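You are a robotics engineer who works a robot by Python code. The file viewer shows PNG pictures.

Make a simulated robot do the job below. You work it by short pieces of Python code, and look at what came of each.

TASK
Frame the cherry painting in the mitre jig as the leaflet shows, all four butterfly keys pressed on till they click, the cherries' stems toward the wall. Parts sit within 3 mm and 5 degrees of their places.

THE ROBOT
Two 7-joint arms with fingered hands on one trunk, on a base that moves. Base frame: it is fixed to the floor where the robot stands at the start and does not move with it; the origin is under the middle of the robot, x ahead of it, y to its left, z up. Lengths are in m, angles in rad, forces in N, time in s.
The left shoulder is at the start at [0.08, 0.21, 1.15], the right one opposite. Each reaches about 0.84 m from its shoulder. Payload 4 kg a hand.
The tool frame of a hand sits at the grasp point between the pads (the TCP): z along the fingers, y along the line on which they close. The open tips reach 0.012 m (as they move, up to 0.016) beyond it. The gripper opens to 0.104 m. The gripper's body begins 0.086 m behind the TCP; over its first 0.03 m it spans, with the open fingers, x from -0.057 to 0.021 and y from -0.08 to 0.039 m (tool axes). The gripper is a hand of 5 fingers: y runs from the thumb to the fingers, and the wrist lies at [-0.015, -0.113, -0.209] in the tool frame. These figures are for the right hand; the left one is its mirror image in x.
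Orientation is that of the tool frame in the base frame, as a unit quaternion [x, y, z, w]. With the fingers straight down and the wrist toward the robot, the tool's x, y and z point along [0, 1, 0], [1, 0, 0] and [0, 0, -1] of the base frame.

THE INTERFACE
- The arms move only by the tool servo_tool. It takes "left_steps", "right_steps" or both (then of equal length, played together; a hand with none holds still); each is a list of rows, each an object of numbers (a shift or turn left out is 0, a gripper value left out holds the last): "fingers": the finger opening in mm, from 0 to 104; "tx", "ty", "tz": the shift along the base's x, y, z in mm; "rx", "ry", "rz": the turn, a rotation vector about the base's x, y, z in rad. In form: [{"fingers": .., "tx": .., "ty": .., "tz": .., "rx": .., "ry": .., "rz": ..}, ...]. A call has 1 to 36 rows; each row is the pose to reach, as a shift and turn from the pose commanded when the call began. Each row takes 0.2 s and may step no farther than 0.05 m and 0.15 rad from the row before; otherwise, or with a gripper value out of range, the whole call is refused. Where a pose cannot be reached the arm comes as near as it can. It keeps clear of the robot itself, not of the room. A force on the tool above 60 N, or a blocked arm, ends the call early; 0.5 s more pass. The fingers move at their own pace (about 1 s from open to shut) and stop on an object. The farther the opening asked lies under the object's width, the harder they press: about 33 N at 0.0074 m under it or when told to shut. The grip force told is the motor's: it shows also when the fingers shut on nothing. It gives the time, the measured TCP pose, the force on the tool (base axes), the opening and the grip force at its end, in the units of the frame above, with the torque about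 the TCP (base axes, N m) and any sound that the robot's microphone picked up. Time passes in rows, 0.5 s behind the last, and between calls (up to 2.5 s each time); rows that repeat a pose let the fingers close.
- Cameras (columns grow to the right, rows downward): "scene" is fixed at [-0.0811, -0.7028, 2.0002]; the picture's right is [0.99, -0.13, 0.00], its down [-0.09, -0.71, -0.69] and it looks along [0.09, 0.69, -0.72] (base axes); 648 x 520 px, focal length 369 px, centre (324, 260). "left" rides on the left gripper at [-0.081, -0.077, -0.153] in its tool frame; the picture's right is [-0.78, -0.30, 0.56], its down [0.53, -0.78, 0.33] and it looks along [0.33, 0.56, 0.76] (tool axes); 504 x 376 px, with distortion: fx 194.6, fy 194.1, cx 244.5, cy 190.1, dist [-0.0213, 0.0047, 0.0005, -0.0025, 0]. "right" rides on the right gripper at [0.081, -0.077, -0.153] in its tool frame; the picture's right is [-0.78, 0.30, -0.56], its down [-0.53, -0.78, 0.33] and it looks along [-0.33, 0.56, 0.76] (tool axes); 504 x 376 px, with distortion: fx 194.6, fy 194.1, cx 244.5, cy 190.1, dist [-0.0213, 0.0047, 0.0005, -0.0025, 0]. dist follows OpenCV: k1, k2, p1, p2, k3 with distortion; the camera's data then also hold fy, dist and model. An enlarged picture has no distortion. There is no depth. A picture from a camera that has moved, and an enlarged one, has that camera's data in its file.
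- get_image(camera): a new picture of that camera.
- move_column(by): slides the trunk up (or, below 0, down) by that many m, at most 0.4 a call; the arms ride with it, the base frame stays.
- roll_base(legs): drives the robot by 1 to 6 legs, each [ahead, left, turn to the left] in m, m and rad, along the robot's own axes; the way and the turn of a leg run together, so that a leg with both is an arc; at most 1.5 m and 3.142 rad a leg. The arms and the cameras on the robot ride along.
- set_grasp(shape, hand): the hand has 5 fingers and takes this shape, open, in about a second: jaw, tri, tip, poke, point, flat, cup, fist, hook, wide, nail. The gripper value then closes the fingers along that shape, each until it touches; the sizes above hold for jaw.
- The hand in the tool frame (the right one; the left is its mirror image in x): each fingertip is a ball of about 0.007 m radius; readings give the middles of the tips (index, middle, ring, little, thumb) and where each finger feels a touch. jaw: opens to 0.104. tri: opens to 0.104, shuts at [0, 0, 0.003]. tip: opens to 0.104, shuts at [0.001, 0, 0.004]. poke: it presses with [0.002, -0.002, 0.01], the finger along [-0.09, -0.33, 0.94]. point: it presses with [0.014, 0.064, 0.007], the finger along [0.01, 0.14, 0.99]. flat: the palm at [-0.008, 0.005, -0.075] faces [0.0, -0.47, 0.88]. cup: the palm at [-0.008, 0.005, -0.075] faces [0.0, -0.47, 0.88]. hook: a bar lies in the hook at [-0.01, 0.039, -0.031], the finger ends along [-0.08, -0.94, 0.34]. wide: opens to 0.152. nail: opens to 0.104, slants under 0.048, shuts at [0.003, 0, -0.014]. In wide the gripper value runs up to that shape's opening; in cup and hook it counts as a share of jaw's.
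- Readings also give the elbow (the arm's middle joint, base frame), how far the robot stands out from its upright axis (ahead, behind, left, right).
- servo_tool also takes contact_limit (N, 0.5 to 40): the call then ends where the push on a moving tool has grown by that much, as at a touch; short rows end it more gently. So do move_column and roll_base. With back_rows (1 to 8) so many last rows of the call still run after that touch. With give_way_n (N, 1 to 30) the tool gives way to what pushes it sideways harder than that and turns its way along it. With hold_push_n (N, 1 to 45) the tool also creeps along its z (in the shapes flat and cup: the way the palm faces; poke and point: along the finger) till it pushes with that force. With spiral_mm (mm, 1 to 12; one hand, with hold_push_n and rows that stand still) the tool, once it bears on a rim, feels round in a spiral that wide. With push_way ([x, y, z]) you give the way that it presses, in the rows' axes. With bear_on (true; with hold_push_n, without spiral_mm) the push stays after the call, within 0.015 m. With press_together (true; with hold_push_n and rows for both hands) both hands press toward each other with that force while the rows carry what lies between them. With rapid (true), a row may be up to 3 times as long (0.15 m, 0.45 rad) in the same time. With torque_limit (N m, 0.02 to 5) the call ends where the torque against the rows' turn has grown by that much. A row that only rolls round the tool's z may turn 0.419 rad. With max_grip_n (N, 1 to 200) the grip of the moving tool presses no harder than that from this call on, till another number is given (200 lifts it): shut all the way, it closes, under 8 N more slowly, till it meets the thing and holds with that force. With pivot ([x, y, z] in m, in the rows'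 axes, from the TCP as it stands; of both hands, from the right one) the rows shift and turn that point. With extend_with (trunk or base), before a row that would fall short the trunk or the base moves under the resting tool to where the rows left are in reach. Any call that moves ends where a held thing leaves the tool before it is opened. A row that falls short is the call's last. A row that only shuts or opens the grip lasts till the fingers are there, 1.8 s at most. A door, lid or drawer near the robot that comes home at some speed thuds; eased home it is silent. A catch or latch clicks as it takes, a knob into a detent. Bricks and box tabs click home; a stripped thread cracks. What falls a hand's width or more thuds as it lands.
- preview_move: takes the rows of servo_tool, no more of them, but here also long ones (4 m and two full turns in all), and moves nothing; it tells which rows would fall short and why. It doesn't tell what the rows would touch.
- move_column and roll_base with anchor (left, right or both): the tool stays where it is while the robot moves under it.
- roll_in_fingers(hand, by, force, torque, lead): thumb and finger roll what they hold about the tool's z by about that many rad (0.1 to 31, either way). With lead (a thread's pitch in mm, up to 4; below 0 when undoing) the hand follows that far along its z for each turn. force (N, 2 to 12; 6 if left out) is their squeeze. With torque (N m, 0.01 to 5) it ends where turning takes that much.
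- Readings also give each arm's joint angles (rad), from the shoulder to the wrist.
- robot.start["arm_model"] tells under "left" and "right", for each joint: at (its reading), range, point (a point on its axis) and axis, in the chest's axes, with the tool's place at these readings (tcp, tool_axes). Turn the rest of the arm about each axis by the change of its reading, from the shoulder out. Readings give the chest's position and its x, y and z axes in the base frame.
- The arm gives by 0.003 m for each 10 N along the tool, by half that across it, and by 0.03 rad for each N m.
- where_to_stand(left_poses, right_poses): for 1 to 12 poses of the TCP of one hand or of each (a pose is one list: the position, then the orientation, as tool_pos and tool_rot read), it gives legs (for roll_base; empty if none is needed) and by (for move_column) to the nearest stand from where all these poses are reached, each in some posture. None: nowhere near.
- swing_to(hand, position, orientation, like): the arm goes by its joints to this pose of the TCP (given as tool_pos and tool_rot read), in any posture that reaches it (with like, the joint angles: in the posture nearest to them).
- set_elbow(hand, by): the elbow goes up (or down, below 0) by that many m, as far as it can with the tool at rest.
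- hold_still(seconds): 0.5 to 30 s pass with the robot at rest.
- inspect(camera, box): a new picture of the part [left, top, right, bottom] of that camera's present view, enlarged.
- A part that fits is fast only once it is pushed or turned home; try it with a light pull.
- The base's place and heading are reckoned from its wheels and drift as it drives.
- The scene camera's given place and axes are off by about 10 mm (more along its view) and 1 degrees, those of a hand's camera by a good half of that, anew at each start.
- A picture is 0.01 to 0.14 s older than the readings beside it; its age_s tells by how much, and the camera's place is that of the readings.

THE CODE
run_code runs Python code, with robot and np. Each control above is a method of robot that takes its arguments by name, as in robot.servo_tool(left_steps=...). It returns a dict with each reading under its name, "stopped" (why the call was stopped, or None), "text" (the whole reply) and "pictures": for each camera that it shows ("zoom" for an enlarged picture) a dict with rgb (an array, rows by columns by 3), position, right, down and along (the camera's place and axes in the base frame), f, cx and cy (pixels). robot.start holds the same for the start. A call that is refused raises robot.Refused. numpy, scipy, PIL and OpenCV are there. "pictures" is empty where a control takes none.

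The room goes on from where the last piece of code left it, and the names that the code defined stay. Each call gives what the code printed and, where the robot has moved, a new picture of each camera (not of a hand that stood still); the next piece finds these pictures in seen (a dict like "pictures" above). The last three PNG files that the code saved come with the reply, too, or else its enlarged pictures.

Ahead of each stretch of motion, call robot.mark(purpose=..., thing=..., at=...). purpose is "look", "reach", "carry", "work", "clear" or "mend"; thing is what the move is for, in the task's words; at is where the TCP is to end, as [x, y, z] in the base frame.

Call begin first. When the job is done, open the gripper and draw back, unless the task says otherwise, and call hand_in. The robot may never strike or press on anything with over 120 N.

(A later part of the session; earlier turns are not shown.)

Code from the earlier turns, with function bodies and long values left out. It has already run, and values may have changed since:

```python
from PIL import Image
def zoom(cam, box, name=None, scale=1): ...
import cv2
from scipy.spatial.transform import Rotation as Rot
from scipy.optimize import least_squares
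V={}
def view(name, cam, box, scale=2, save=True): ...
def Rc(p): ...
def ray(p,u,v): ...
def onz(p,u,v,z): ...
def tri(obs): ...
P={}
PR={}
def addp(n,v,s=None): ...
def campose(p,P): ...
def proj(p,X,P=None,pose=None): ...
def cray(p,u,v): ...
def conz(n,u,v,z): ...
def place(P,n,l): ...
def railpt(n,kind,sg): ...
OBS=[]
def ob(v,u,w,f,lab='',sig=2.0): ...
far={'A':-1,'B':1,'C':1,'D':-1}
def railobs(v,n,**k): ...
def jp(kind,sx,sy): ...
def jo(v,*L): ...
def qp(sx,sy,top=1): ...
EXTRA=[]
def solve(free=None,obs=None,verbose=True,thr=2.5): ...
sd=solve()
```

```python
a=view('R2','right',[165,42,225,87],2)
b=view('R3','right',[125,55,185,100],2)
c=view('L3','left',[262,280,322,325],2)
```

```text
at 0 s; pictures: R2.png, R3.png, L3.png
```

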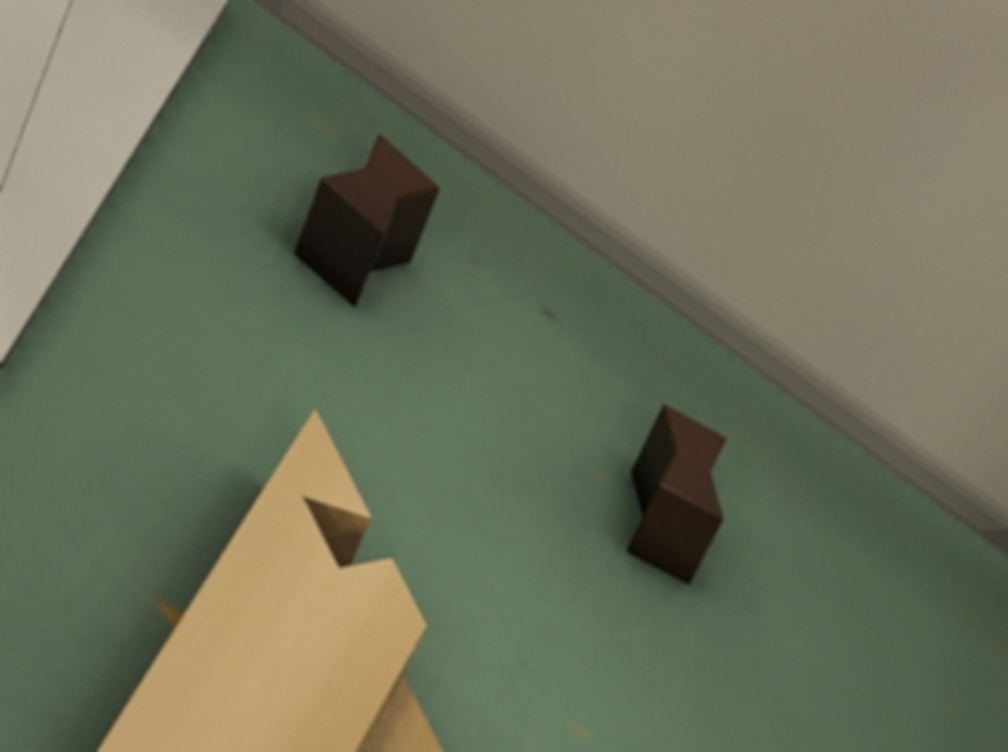

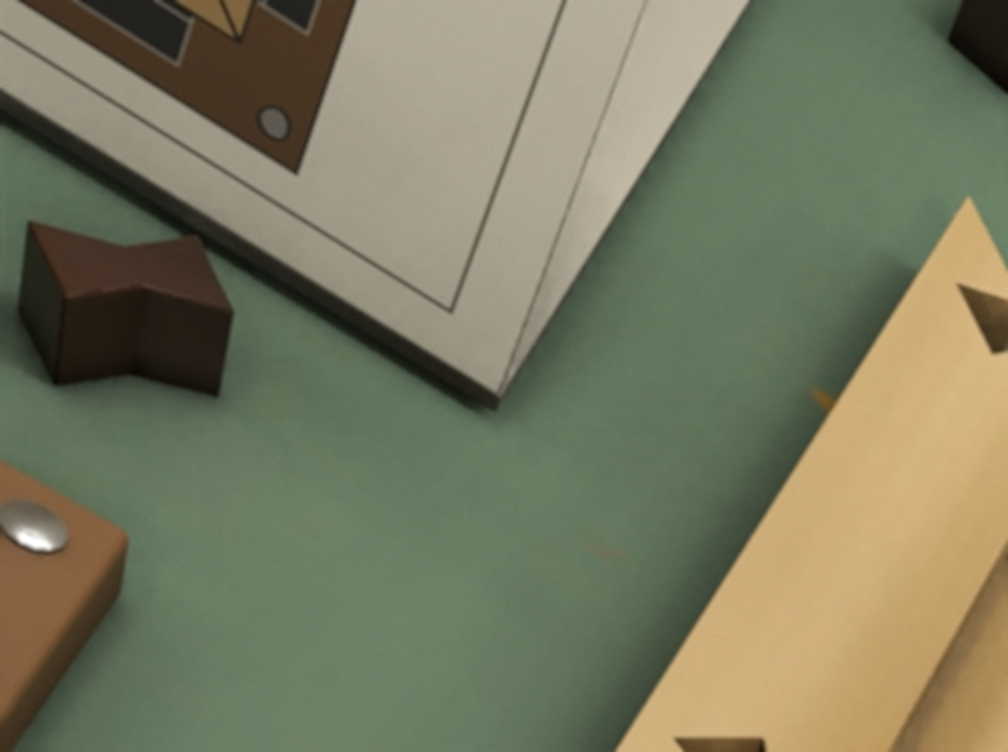

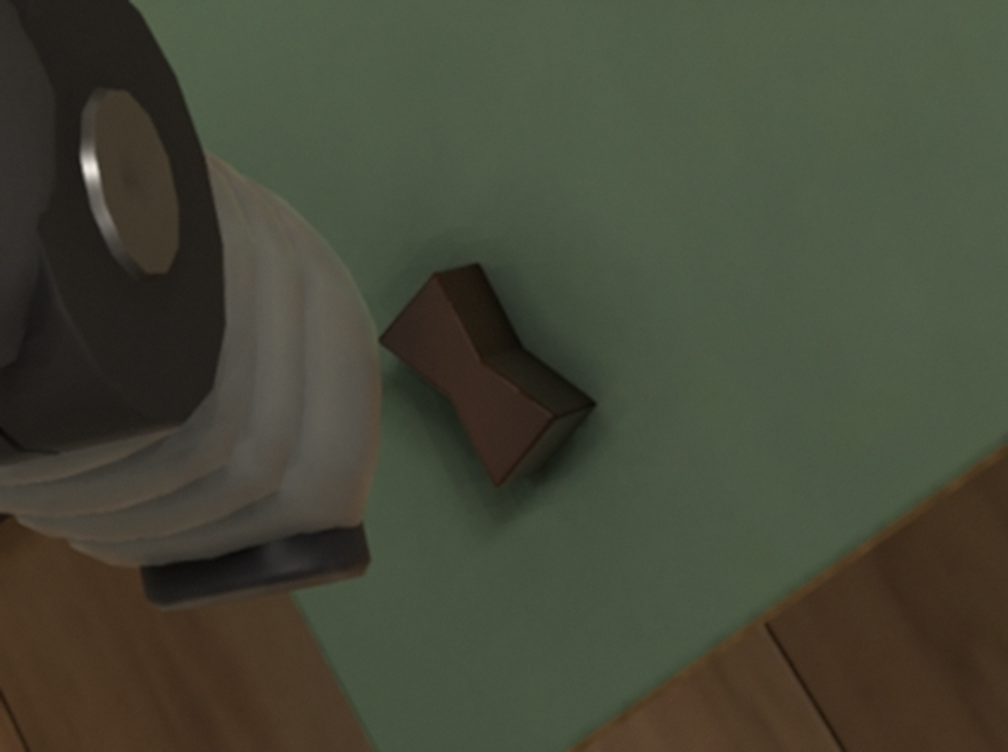

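```python
print(robot.start['arm_model'])
a=view('S4','scene',[520,282,550,312],1.6)
b=view('S5','scene',[470,275,500,305],1.6)
c=view('S6','scene',[380,232,410,262],1.6)
```

```text
{'left': {'at': [1.01823, 1.33186, -0.45815, 1.62647, 1.01945, -2.01376, 0.10751], 'range': [[-1.8675, 1.8675], [-1.15192, 2.16421], [-2.56563, 2.56563], [0.03491, 2.56563], [-2.86234, 2.86234], [-2.00713, 2.00713], [-3.00197, 3.00197]], 'point': [[0.0773, 0.2079, 0.0706], [0.0774, 0.2081, 0.0006], [0.1234, 0.2825, -0.0204], [0.2208, 0.4573, -0.087], [0.254, 0.4314, 0.0015], [0.3471, 0.4112, 0.1819], [0.3894, 0.4113, 0.1261]], 'axis': [[-0.0022, -0.0017, 1.0], [0.8512, -0.5248, 0.001], [-0.5104, -0.8274, 0.2341], [0.7095, -0.559, -0.4291], [-0.4567, 0.099, -0.8841], [-0.0855, -0.9941, -0.0671], [-0.6043, -0.0018, 0.7968]], 'slides': [False, False, False, False, False, False, False], 'tcp': [0.4612, 0.3967, -0.027], 'tool_axes': [[0.0, 1.0, 0.0022], [1.0, 0.0, 0.0031], [0.0031, 0.0022, -1.0]]}, 'right': {'at': [-1.07216, 1.04406, 0.58329, 2.0169, -0.9622, -2.01306, -0.2597], 'range': [[-1.8675, 1.8675], [-1.15192, 2.16421], [-2.56563, 2.56563], [0.03491, 2.56563], [-2.86234, 2.86234], [-2.00713, 2.00713], [-3.00197, 3.00197]], 'point': [[0.0773, -0.2121, 0.0699], [0.0774, -0.2119, -0.0001], [0.1147, -0.1435, -0.0451], [0.1881, 0.014, -0.1647], [0.2167, -0.0231, -0.0786], [0.3059, -0.0709, 0.0986], [0.3482, -0.0707, 0.0428]], 'axis': [[0.0022, 0.0017, -1.0], [0.8783, -0.4782, 0.0012], [0.4145, 0.7601, -0.5005], [0.6017, -0.6415, -0.4758], [0.4371, -0.2342, 0.8684], [-0.2044, -0.9661, -0.1576], [0.6045, 0.002, -0.7966]], 'slides': [False, False, False, False, False, False, False], 'tcp': [0.42, -0.0553, -0.1102], 'tool_axes': [[-0.0001, 1.0, 0.0025], [1.0, 0.0001, 0.0033], [0.0033, 0.0025, -1.0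]]}}
at 0 s; pictures: S4.png, S5.png, S6.png
```

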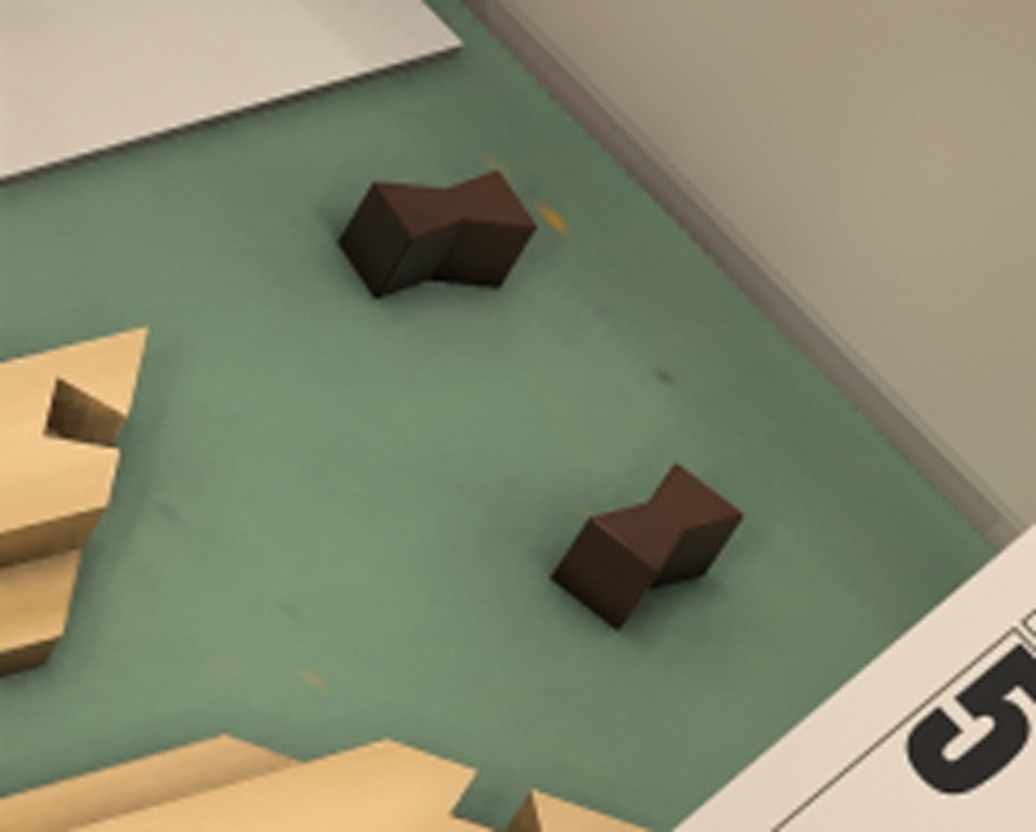

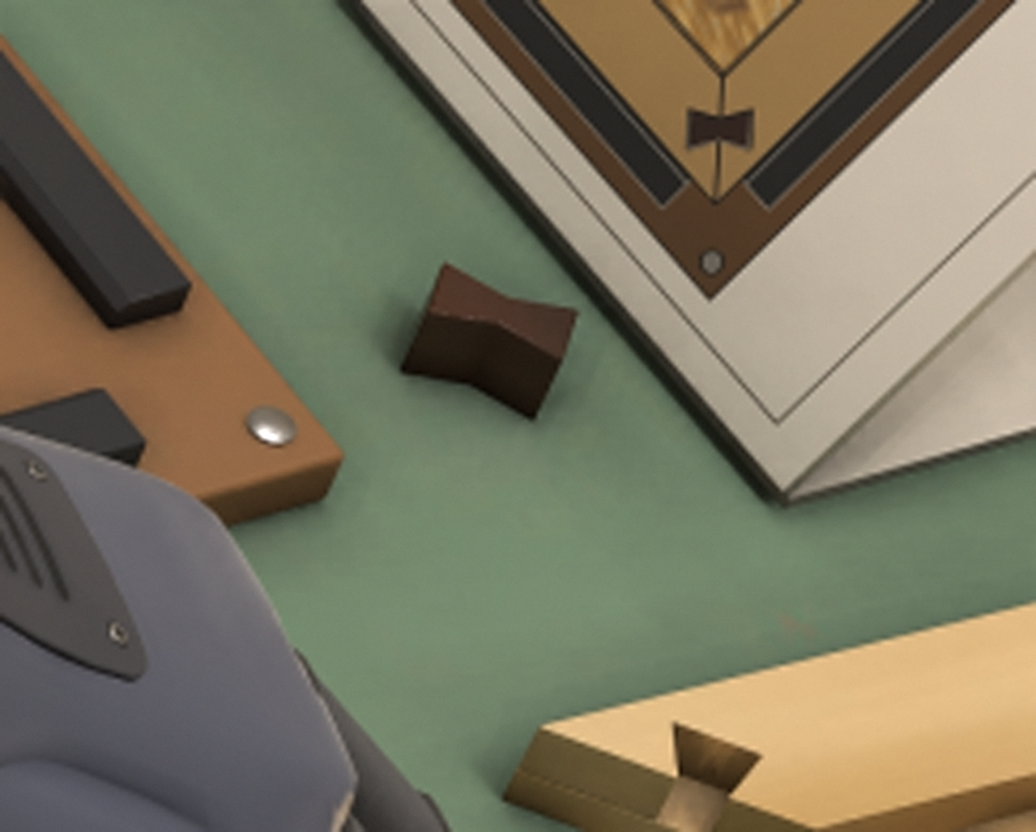

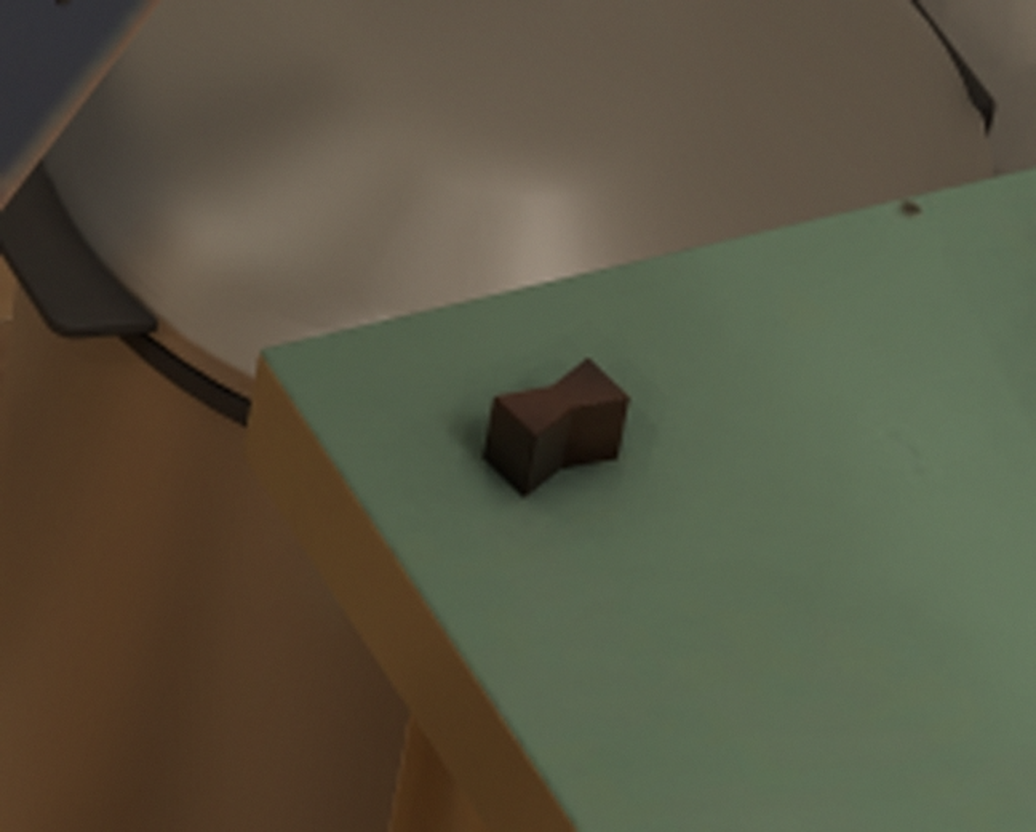

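```python
for k,v in dict(Kl=0.011,Kw=0.007,Kn=0.004,KH=0.016,Pc=0.022,Pn=0.004,Pw=0.0075,Pl=0.011).items(): addp(k,v)
for n,x,y,a in [('K1',0.71,0.215,-0.8),('K2',0.89,0.16,0),('K3',0.88,0.09,0.6),('K4',0.41,0.52,0.3)]:
    addp(n+'_x',x);addp(n+'_y',y);addp(n+'_a',a)
def kp(n,sx,sy,top=1): return lambda P: place(P,n,(sx*P['Kl'],sy*(P['Kw'] if sx else P['Kn']),P['KH']*top))
def ko(v,n,*L,sig=3):
    for a,u,w in L: ob(v,u,w,kp(n,*a),n+str(a),sig)
ko('R2','K2',((-1,1),321,179),((-1,-1),382,232),((1,1),380,135),((1,-1),439,188),((0,1),365,167),((0,-1),398,198),((-1,1,0),295,254),((-1,-1,0),356,306),((1,-1,0),410,261))
ko('S4','K2',((-1,1),376,182),((-1,-1),414,238),((1,1),497,170),((1,-1),537,227),((0,1),445,189),((0,-1),463,219),((-1,1,0),338,243),((-1,-1,0),377,298),((1,-1,0),498,288))
ko('R2','K3',((-1,1),661,485),((-1,-1),722,517),((1,1),665,404),((1,-1),726,438),((0,1),675,448),((0,-1),710,472),((-1,1,0),627,550),((-1,-1,0),689,583),((1,1,0),632,474))
ko('S4','K3',((-1,1),591,518),((-1,-1),657,570),((1,1),677,463),((1,-1),743,515),((-1,1,0),551,578),((-1,-1,0),618,630),((1,-1,0),703,574))
ko('R3','K1',((-1,1),30,221),((-1,-1),65,297),((1,-1),233,312),((1,1),197,236),((0,1),125,247),((0,-1),140,286),((-1,-1,0),56,384),((1,-1,0),218,396),((-1,1,0),20,310))
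ko('S5','K1',((-1,1),446,263),((-1,-1),433,312),((1,-1),565,362),((1,1),578,312),((0,1),507,298),((0,-1),499,324),((-1,-1,0),402,371),((1,-1,0),535,420))
ko('S6','K4',((-1,1),495,398),((-1,-1),535,437),((1,1),589,358),((1,-1),630,398),((-1,1,0),484,457),((-1,-1,0),525,497),((1,-1,0),617,459))
ko('L3','K4',((1,1),379,340),((1,-1),436,275),((-1,-1),556,417),((-1,1),498,488),((1,-1,0),479,264),((-1,-1,0),597,404),((0,-1),483,360),((0,1),453,402))
def pocket_l(P,L,sg,back,side):
    s=P['Pc']+side*(P['Pw'] if back else P['Pn']); d=P['Pl']*back
    e=np.array([-sg,1])/2**.5; nn=np.array([-sg,-1])/2**.5
    q=np.array([sg*L/2,0])+s*e+d*nn
    return (q[0],q[1],P['H'])
def pk(n,sg,back,side): return lambda P: place(P,n,pocket_l(P,P.get(n+'_L',P.get('L')),sg,back,side))
for v,n,sg,L in [('R2','A',-1,[(0,-1,371,517),(0,1,391,557),(1,-1,303,496),(1,1,340,567)]),('S4','A',-1,[(0,-1,127,415),(0,1,119,450),(1,-1,57,378),(1,1,45,434)]),('S5','A',1,[(1,-1,673,722),(1,1,761,756),(0,-1,680,774),(0,1,728,793)])]:
    for b,s,u,w in L: ob(v,u,w,pk(n,sg,b,s),f'pk{n}{b}{s}',3)
railobs('R2','A',tof=(316,408),tif=(427,625)); railobs('S4','A',tof=(149,326),tif=(106,506)); railobs('S5','A',ton=(541,727),bon=(503,798))
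jo('S5',('sc',1,-1,271,425),('xo',1,-1,190,287),('xi',1,-1,120,312)); jo('R3',('sc',1,-1,33,526))
for n in 'ABCD': P.pop(n+'_L')
addp('L',0.164)
sd=solve()
print({k:(round(v,4),round(float(sd[k]),4)) for k,v in P.items()})
view('S0','scene',[440,175,560,295],1,save=False); view('S00','scene',[380,225,560,355],1,save=False); view('L0','left',[140,0,350,230],1,save=False)
def ctri(obs):
    A=np.zeros((3,3));b=np.zeros(3);rs=[]
    for n,u,v in obs:
        o,d=cray(V[n],u,v); M=np.eye(3)-np.outer(d,d); A+=M;b+=M@o; rs.append((o,M))
    X=np.linalg.solve(A,b); return X,[round(float(np.linalg.norm(M@(X-o)))*1000,1) for o,M in rs]
zt=P['zt']
def toJ(X):
    c,s=np.cos(P['J_a']),np.sin(P['J_a']); d=np.array(X)[:2]-(P['J_x'],P['J_y']); return np.array([c*d[0]+s*d[1],-s*d[0]+c*d[1],X[2]-P['zt']])
print('leaf bottom right',toJ(conz('S5',785,503,zt)),'bottom left',toJ(conz('S3',846,100,zt)),'back right',toJ(conz('S4',463,45,zt)))
X=ctri([('S0',548,277),('L0',279,21)]);print('leaf top right',toJ(X[0]),X[1])
X=ctri([('S0',255,23),('L0',87,252)]);print('leaf top left',toJ(X[0]),X[1])
print('table FL',toJ(conz('S6',263,350,zt)),'FR',toJ(conz('S2',286,803,zt)),'back',toJ(conz('S4',990,540,zt)),toJ(conz('R1',778,178,zt)))
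print('leaf2 bottom left',toJ(conz('S1',645,712,zt)),toJ(conz('R1',735,370,zt)))
for n in ['A','B','C','D','K1','K2','K3','K4','Q']: print(n,toJ([P[n+'_x'],P[n+'_y'],zt]),np.degrees(P[n+'_a']-P['J_a']))
```

```text
rms 0.6064587842493556
R1 Clen [ 0.0837 -5.2929]
S1 Alef [ 7.3416 -0.8686]
S5 Jxi1-1 [ 2.7627 -5.124 ]
{'scene_t0': (0.0015, 0.0071), 'scene_w0': (0.0142, 0.0018), 'scene_t1': (0.0007, 0.0054), 'scene_w1': (-0.0057, 0.0042), 'scene_t2': (0.0007, 0.011), 'scene_w2': (-0.0085, 0.0042), 'left_t0': (-0.0002, 0.0041), 'left_w0': (0.0099, 0.0037), 'left_t1': (-0.0031, 0.0041), 'left_w1': (0.0013, 0.0035), 'left_t2': (0.0081, 0.0058), 'left_w2': (-0.0032, 0.0047), 'right_t0': (0.0005, 0.0038), 'right_w0': (0.0108, 0.0038), 'right_t1': (0.004, 0.004), 'right_w1': (0.0008, 0.0031), 'right_t2': (-0.008, 0.0056), 'right_w2': (0.0005, 0.0046), 'zt': (0.8058, 0.0077), 'H': (0.0183, 0.0003), 'H2': (0.0067, 0.0004), 'W': (0.0295, 0.0003), 'W2': (0.0434, 0.0005), 'A_x': (0.7644, 0.0069), 'A_y': (0.1533, 0.0045), 'A_a': (3.2984, 0.006), 'B_x': (0.7954, 0.0071), 'B_y': (0.0451, 0.0047), 'B_a': (0.1831, 0.0066), 'C_x': (0.5769, 0.0056), 'C_y': (0.0951, 0.004), 'C_a': (0.1544, 0.0064), 'D_x': (0.5944, 0.0057), 'D_y': (0.0597, 0.0041), 'D_a': (3.4288, 0.0061), 'J_x': (0.5579, 0.0056), 'J_y': (0.2843, 0.0044), 'J_a': (0.2019, 0.0059), 'JH': (0.0099, 0.0006), 'FH': (0.0172, 0.0005), 'Jpx': (0.1038, 0.0011), 'Jpy': (0.1041, 0.0011), 'Jsx': (0.0957, 0.001), 'Jsy': (0.0959, 0.001), 'Fix': (0.0835, 0.0009), 'Fiy': (0.0835, 0.0009), 'Fw': (0.0124, 0.0003), 'Flx': (0.0697, 0.0007), 'Fly': (0.0697, 0.0007), 'SH': (0.0119, 0.0005), 'Q_x': (0.5873, 0.0062), 'Q_y': (0.5052, 0.0058), 'Q_a': (1.6213, 0.0073), 'Qx': (0.0507, 0.0006), 'Qy': (0.0504, 0.0006), 'QH': (0.0186, 0.0008), 'Kl': (0.0107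, 0.0001), 'Kw': (0.006, 0.0001), 'Kn': (0.0033, 0.0002), 'KH': (0.0151, 0.0002), 'Pc': (0.025, 0.0003), 'Pn': (0.0038, 0.0002), 'Pw': (0.0067, 0.0002), 'Pl': (0.0109, 0.0003), 'K1_x': (0.717, 0.0066), 'K1_y': (0.226, 0.0045), 'K1_a': (-0.6317, 0.0132), 'K2_x': (0.9103, 0.0081), 'K2_y': (0.187, 0.0051), 'K2_a': (-0.0027, 0.0132), 'K3_x': (0.9101, 0.0081), 'K3_y': (0.1217, 0.005), 'K3_a': (0.4204, 0.0128), 'K4_x': (0.4133, 0.0054), 'K4_y': (0.5088, 0.0056), 'K4_a': (0.3963, 0.0128), 'L': (0.1633, 0.0016)}
leaf bottom right [ 0.175  -0.1292  0.    ] bottom left [0.1751 0.2907 0.    ] back right [ 0.3661 -0.129   0.    ]
leaf top right [ 0.3229 -0.1293  0.2638] [0.2, 0.2]
leaf top left [0.3141 0.2808 0.2695] [0.9, 0.9]
table FL [-0.1343  0.292   0.    ] FR [-0.1343 -0.3033  0.    ] back [ 0.3728 -0.2424  0.    ] [ 0.3739 -0.3026  0.    ]
leaf2 bottom left [ 0.1744 -0.3102  0.    ] [ 0.1775 -0.3115  0.    ]
A [ 0.176  -0.1698  0.    ] 177.41676916077566
B [ 0.1847 -0.282   0.    ] -1.0760253893157345
C [-0.0193 -0.1892  0.    ] -2.7230409710850583
D [-0.0094 -0.2274  0.    ] 184.88458166708455
K1 [ 0.1442 -0.089   0.    ] -47.76158601197054
K2 [ 0.3257 -0.1661  0.    ] -11.7224178152981
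K3 [ 0.3124 -0.23    0.    ] 12.518377689760753
K4 [-0.0967  0.2489  0.    ] 11.134254633917244
Q [0.0731 0.2105 0.    ] 81.32287152905701
at 0 s; pictures: 026_zoom.png, 027_zoom.png, 028_zoom.png
```

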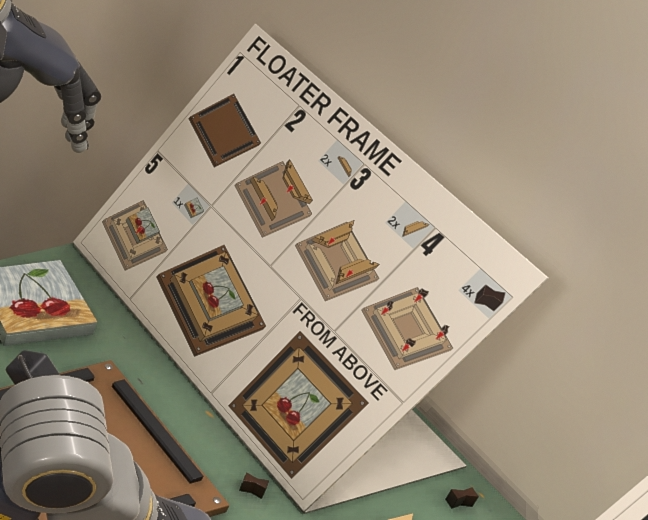

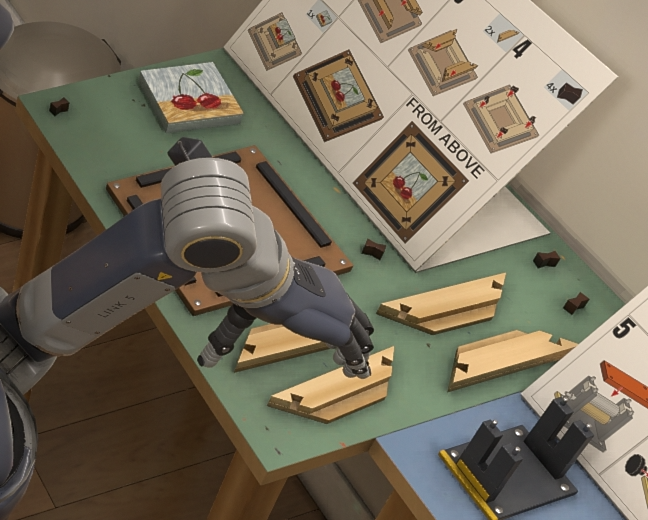

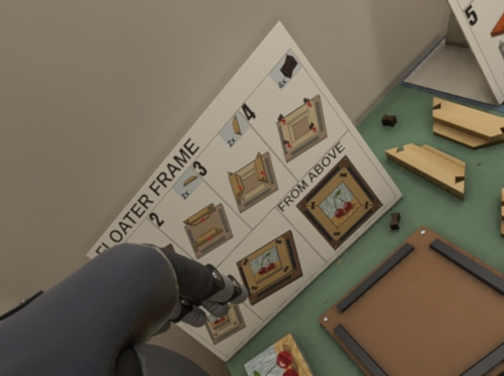

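```python
a=view('S7','scene',[400,245,500,335],1.6)
b=view('S8','scene',[370,135,470,225],1.6)
c=view('S9','scene',[340,260,600,468],1.6)
```

```text
at 0 s; pictures: S7.png, S8.png, S9.png
```

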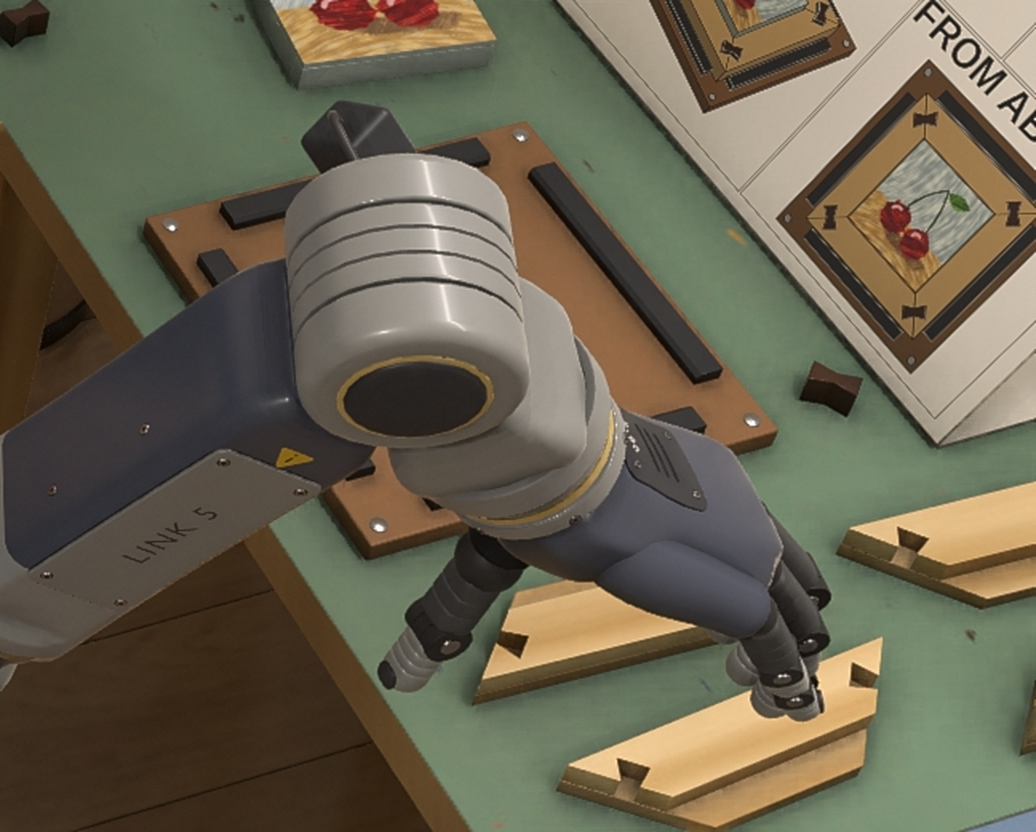

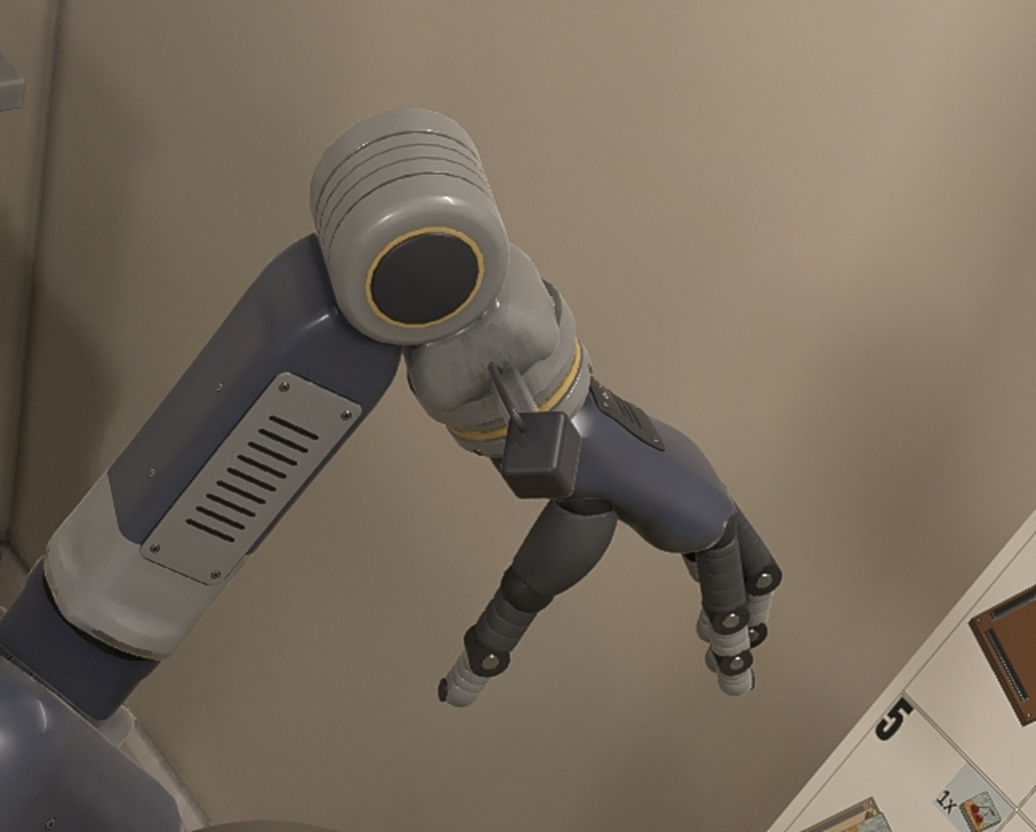

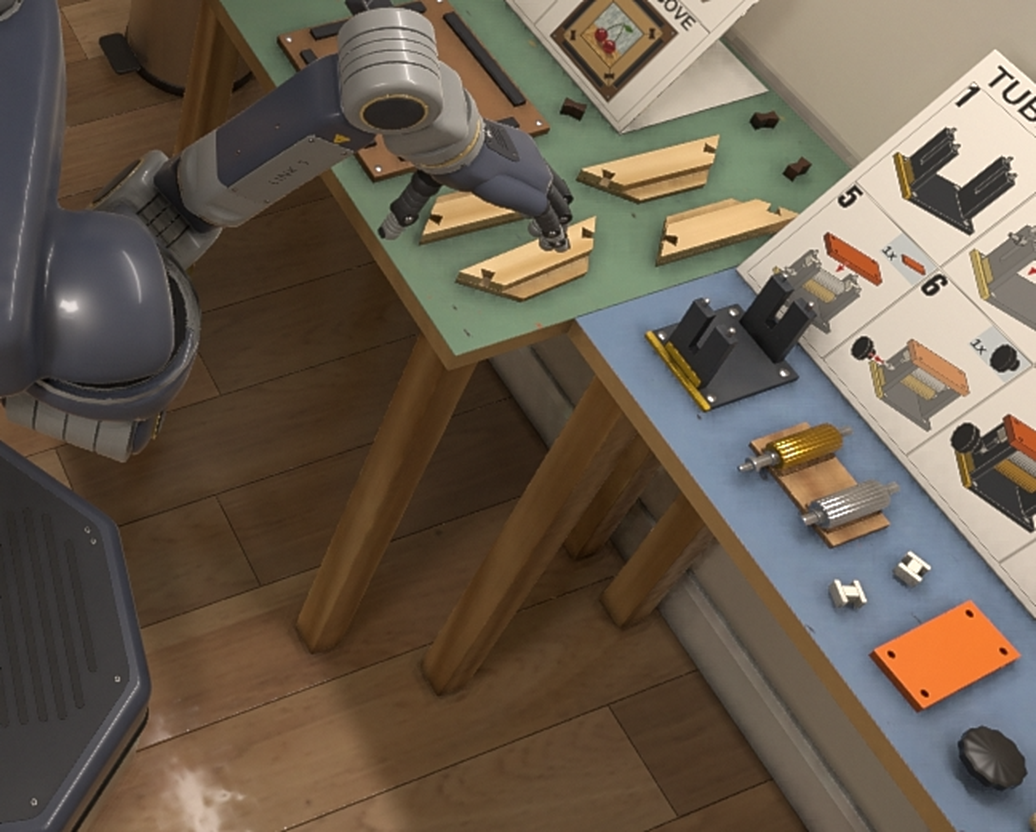

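```python
print('wall base',toJ(conz('S9',640,625,0)),toJ(conz('S9',830,830,0)),'leg',toJ(conz('S9',322,648,0)),toJ(conz('S9',447,690,0)))
print('base front',conz('S9',150,690,0.2),conz('S9',112,520,0.2))
print('wringer',toJ(conz('S9',648,333,zt)),toJ(conz('S9',798,378,zt)),ctri([('S9',703,299),('R1',862,487)]),ctri([('S9',787,272),('R1',877,377)]))
AM=robot.start['arm_model']
def fk(hand,q):
    m=AM[hand]; R=np.eye(3); t=np.zeros(3); pts=[];axs=[]
    for i in range(7):
        p=R@np.array(m['point'][i])+t; a=R@np.array(m['axis'][i]); a/=np.linalg.norm(a); pts.append(p);axs.append(a)
        Ri=Rot.from_rotvec(a*(q[i]-m['at'][i])).as_matrix(); R=Ri@R; t=Ri@(t-p)+p
    return R@np.array(m['tcp'])+t, R@np.array(m['tool_axes']).T, np.array(pts), np.array(axs)
def ik(hand,pos,Rt,q0,it=60,qpref=None):
    q=np.array(q0,float); rg=np.array(AM[hand]['range'])
    for _ in range(it):
        p,R,pts,axs=fk(hand,q); e=np.r_[pos-p,0.3*Rot.from_matrix(Rt@R.T).as_rotvec()]
        if np.linalg.norm(e)<2e-4: break
        Jm=np.vstack([np.cross(axs,p-pts).T,0.3*axs.T])
        for _ in range(2):
            dq=Jm.T@np.linalg.solve(Jm@Jm.T+1e-4*np.eye(6),e)
            bad=((q<=rg[:,0]+1e-6)&(dq<0))|((q>=rg[:,1]-1e-6)&(dq>0))
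            if not bad.any(): break
            Jm=Jm.copy(); Jm[:,bad]=0
        dq*=min(1,0.4/max(np.abs(dq).max(),1e-9)); q=np.clip(q+dq,rg[:,0],rg[:,1])
    return q,np.linalg.norm(e)
R0=np.array([[0,1,0],[1,0,0],[0,0,-1.]]).T
def Rz(a): return Rot.from_rotvec([0,0,a]).as_matrix()
def toolR(yaw,lean=0,pitch=0):
    # yaw deg; lean: about the pinch axis (tool y); pitch: about tool x
    return Rz(np.radians(yaw))@R0@Rot.from_euler('yx',[lean,pitch],degrees=True).as_matrix()
for l in (20,): print(toolR(78,l)[:,2],toolR(0,0,20)[:,2])
tasks={'right':[('C',(-0.02,-0.174,0.014),87,0),('D',(-0.01,-0.242,0.014),95,0),('A',(0.16,-0.185,0.014),87,-15),('B',(0.17,-0.267,0.014),89,-20),
 ('near',(-0.067,0,0.024),0,0),('far',(0.067,0,0.024),0,0),('left',(0,0.067,0.024),90,0),('right',(0,-0.067,0.024),90,0),
 ('K1',(0.144,-0.089,0.012),42,0),('K2',(0.326,-0.166,0.012),78,-30),('K3',(0.312,-0.23,0.012),102,-40),('++',(0.064,0.064,0.03),45,-30),('--',(-0.064,-0.064,0.03),45,0),('+-',(0.064,-0.064,0.03),135,-40),('+-b',(0.064,-0.064,0.03),-45,0)],
 'left':[('K4',(-0.097,0.249,0.012),-79,0),('-+',(-0.064,0.064,0.03),-45,0),('Q',(0.073,0.21,0.015),-9,0),('Qp',(0,0,0.035),-90,0)]}
rng=np.random.default_rng(0)
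def sols(hand,pos,Rt,n=10):
    out=[];rg=np.array(AM[hand]['range']); sg=1 if hand=='left' else -1
    for i in range(n):
        q0=np.array([sg*rng.uniform(-0.5,1.4),rng.uniform(0.2,1.8),sg*rng.uniform(-1.5,1.0),1.5,sg*rng.uniform(-1,1.5),-1.2,rng.uniform(-1,1)])
        q,e=ik(hand,pos,Rt,q0)
        if e<1e-3: out.append((np.min(np.minimum(q-rg[:,0],rg[:,1]-q)),q))
    return sorted(out,key=lambda a:-a[0])
for stand in [(-0.44,-0.03,0.344),(-0.42,-0.03,0.45)]:
    print(stand)
    for h in tasks:
        for n,p,yaw,lean in tasks[h]:
            s=sols(h,np.array(p)-stand,toolR(yaw,lean),6)
            print(h,n,len(s),(round(s[0][0],2),s[0][1].round(2),(fk(h,s[0][1])[2][3]+stand).round(2)) if s else None)
```

```text
wall base [ 0.3362 -0.3805 -0.8058] [ 0.3983 -0.6649 -0.8058] leg [-0.0857 -0.2713 -0.8058] [ 0.0428 -0.3712 -0.8058]
base front [ 0.2518 -0.0917  0.2   ] [0.2502 0.1189 0.2   ]
wringer [ 0.049 -0.34   0.   ] [ 0.1486 -0.4231  0.    ] (array([ 0.6798, -0.0629,  0.8974]), [0.3, 0.3]) (array([ 0.7681, -0.0452,  0.8926]), [3.7, 3.7])
[-0.3345  0.0711 -0.9397] [-0.342   0.     -0.9397]
(-0.44, -0.03, 0.344)
right C 6 (np.float64(0.18), array([ 0.66,  0.49, -0.7 ,  1.66,  1.  , -1.83, -1.14]), array([-0.27, -0.33,  0.07]))
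right D 5 (np.float64(0.1), array([ 0.81,  0.64, -0.77,  1.5 ,  1.15, -1.9 , -1.37]), array([-0.26, -0.37,  0.09]))
right A 6 (np.float64(0.64), array([ 0.5 ,  0.91, -0.81,  1.07,  1.19, -1.37, -1.42]), array([-0.17, -0.36,  0.15]))
right B 5 (np.float64(0.59), array([ 0.62,  0.92, -0.74,  0.99,  1.23, -1.42, -1.68]), array([-0.18, -0.39,  0.15]))
right near 6 (np.float64(0.33), array([-1.18,  0.26,  0.33,  1.92, -0.55, -1.67,  0.65]), array([-0.35, -0.19,  0.05]))
right far 6 (np.float64(0.56), array([-0.91,  0.56,  0.41,  1.53, -0.51, -1.45,  0.4 ]), array([-0.28, -0.12,  0.08]))
right left 6 (np.float64(0.61), array([ 0.03,  0.78, -0.84,  1.37,  1.  , -1.4 , -0.69]), array([-0.16, -0.26,  0.12]))
right right 6 (np.float64(0.27), array([ 0.2 ,  0.55, -0.51,  1.56,  0.89, -1.74, -1.  ]), array([-0.22, -0.28,  0.08]))
right K1 6 (np.float64(0.81), array([ 0.36,  0.82, -0.9 ,  1.3 ,  0.76, -1.19, -0.21]), array([-0.17, -0.33,  0.13]))
right K2 6 (np.float64(0.16), array([-0.02,  1.24,  0.51,  0.2 ,  0.24, -0.96, -1.91]), array([-0.08, -0.23,  0.23]))
right K3 0 None
right ++ 6 (np.float64(0.76), array([-1.03,  0.57,  0.34,  1.45, -0.55, -1.25, -0.32]), array([-0.29, -0.11,  0.08]))
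right -- 6 (np.float64(0.47), array([ 0.73,  0.3 , -1.23,  2.09,  0.4 , -1.52, -0.08]), array([-0.31, -0.31,  0.06]))
right +- 6 (np.float64(0.82), array([ 0.69,  1.09, -1.5 ,  1.35,  1.93, -1.1 , -2.18]), array([-0.17, -0.43,  0.2 ]))
right +-b 6 (np.float64(0.44), array([-1.16,  0.77,  0.84,  1.41, -1.13, -1.56,  0.94]), array([-0.3 , -0.05,  0.12]))
left K4 6 (np.float64(0.26), array([ 1.61,  0.8 , -1.45,  1.8 ,  1.45, -1.63, -1.23]), array([-0.39,  0.39,  0.13]))
left -+ 6 (np.float64(0.4), array([ 1.01,  0.17, -1.19,  2.14,  0.49, -1.61, -0.4 ]), array([-0.35,  0.22,  0.05]))
left Q 6 (np.float64(0.67), array([ 1.02,  0.59, -1.11,  1.75,  0.51, -1.33,  0.1 ]), array([-0.29,  0.32,  0.09]))
left Qp 6 (np.float64(0.58), array([ 0.57,  0.85, -1.16,  1.57,  1.28, -1.43, -0.8 ]), array([-0.19,  0.31,  0.14]))
(-0.42, -0.03, 0.45)
right C 6 (np.float64(0.25), array([ 0.18,  0.21, -0.05,  1.53,  0.66, -1.75, -1.53]), array([-0.3 , -0.25,  0.15]))
right D 5 (np.float64(0.26), array([ 0.9 ,  0.44, -0.85,  1.38,  0.98, -1.74, -1.63]), array([-0.28, -0.34,  0.17]))
right A 6 (np.float64(0.86), array([ 0.56,  0.78, -0.97,  0.96,  1.25, -1.15, -1.58]), array([-0.18, -0.36,  0.23]))
right B 5 (np.float64(0.83), array([ 0.71,  0.84, -1.04,  0.86,  1.41, -1.17, -1.86]), array([-0.19, -0.4 ,  0.24]))
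right near 6 (np.float64(0.61), array([-1.19,  0.03,  0.24,  1.75, -0.52, -1.4 ,  0.93]), array([-0.35, -0.25,  0.15]))
right far 6 (np.float64(0.77), array([-0.64,  0.34, -0.02,  1.41, -0.39, -1.24,  0.69]), array([-0.28, -0.19,  0.16]))
right left 6 (np.float64(0.7), array([-0.17,  0.49, -0.5 ,  1.26,  0.75, -1.3 , -0.96]), array([-0.22, -0.23,  0.18]))
right right 6 (np.float64(0.48), array([ 0.27,  0.35, -0.58,  1.45,  0.8 , -1.52, -1.21]), array([-0.26, -0.27,  0.16]))
right K1 6 (np.float64(1.08), array([ 0.43,  0.67, -1.06,  1.18,  0.74, -0.93, -0.28]), array([-0.19, -0.33,  0.21]))
right K2 0 None
right K3 0 None
right ++ 6 (np.float64(0.94), array([-0.74,  0.39, -0.14,  1.3 , -0.49, -1.07,  0.02]), array([-0.27, -0.18,  0.17]))
right -- 6 (np.float64(0.64), array([-0.9 , -0.16,  0.45,  1.93,  0.27, -1.17, -0.33]), array([-0.39, -0.29,  0.16]))
right +- 6 (np.float64(0.56), array([ 0.7 ,  0.97, -1.71,  1.21,  2.01, -0.94, -2.44]), array([-0.16, -0.42,  0.28]))
right +-b 6 (np.float64(0.53), array([-1.33,  0.67,  1.13,  1.3 , -1.17, -1.31,  1.12]), array([-0.32, -0.06,  0.21]))
left K4 6 (np.float64(0.11), array([ 1.76,  0.81, -1.84,  1.64,  1.44, -1.32, -1.46]), array([-0.4 ,  0.39,  0.25]))
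left -+ 5 (np.float64(0.59), array([-0.59, -0.23,  0.4 ,  1.97,  0.44, -1.22, -0.6 ]), array([-0.42,  0.22,  0.16]))
left Q 6 (np.float64(0.89), array([ 0.87,  0.18, -0.76,  1.61,  0.29, -1.12, -0.28]), array([-0.33,  0.22,  0.15]))
left Qp 6 (np.float64(0.9), array([ 0.7 ,  0.93, -1.67,  1.47,  1.43, -0.98, -0.9 ]), array([-0.17,  0.35,  0.27]))
at 0 s; pictures: none, as the robot has not moved
```

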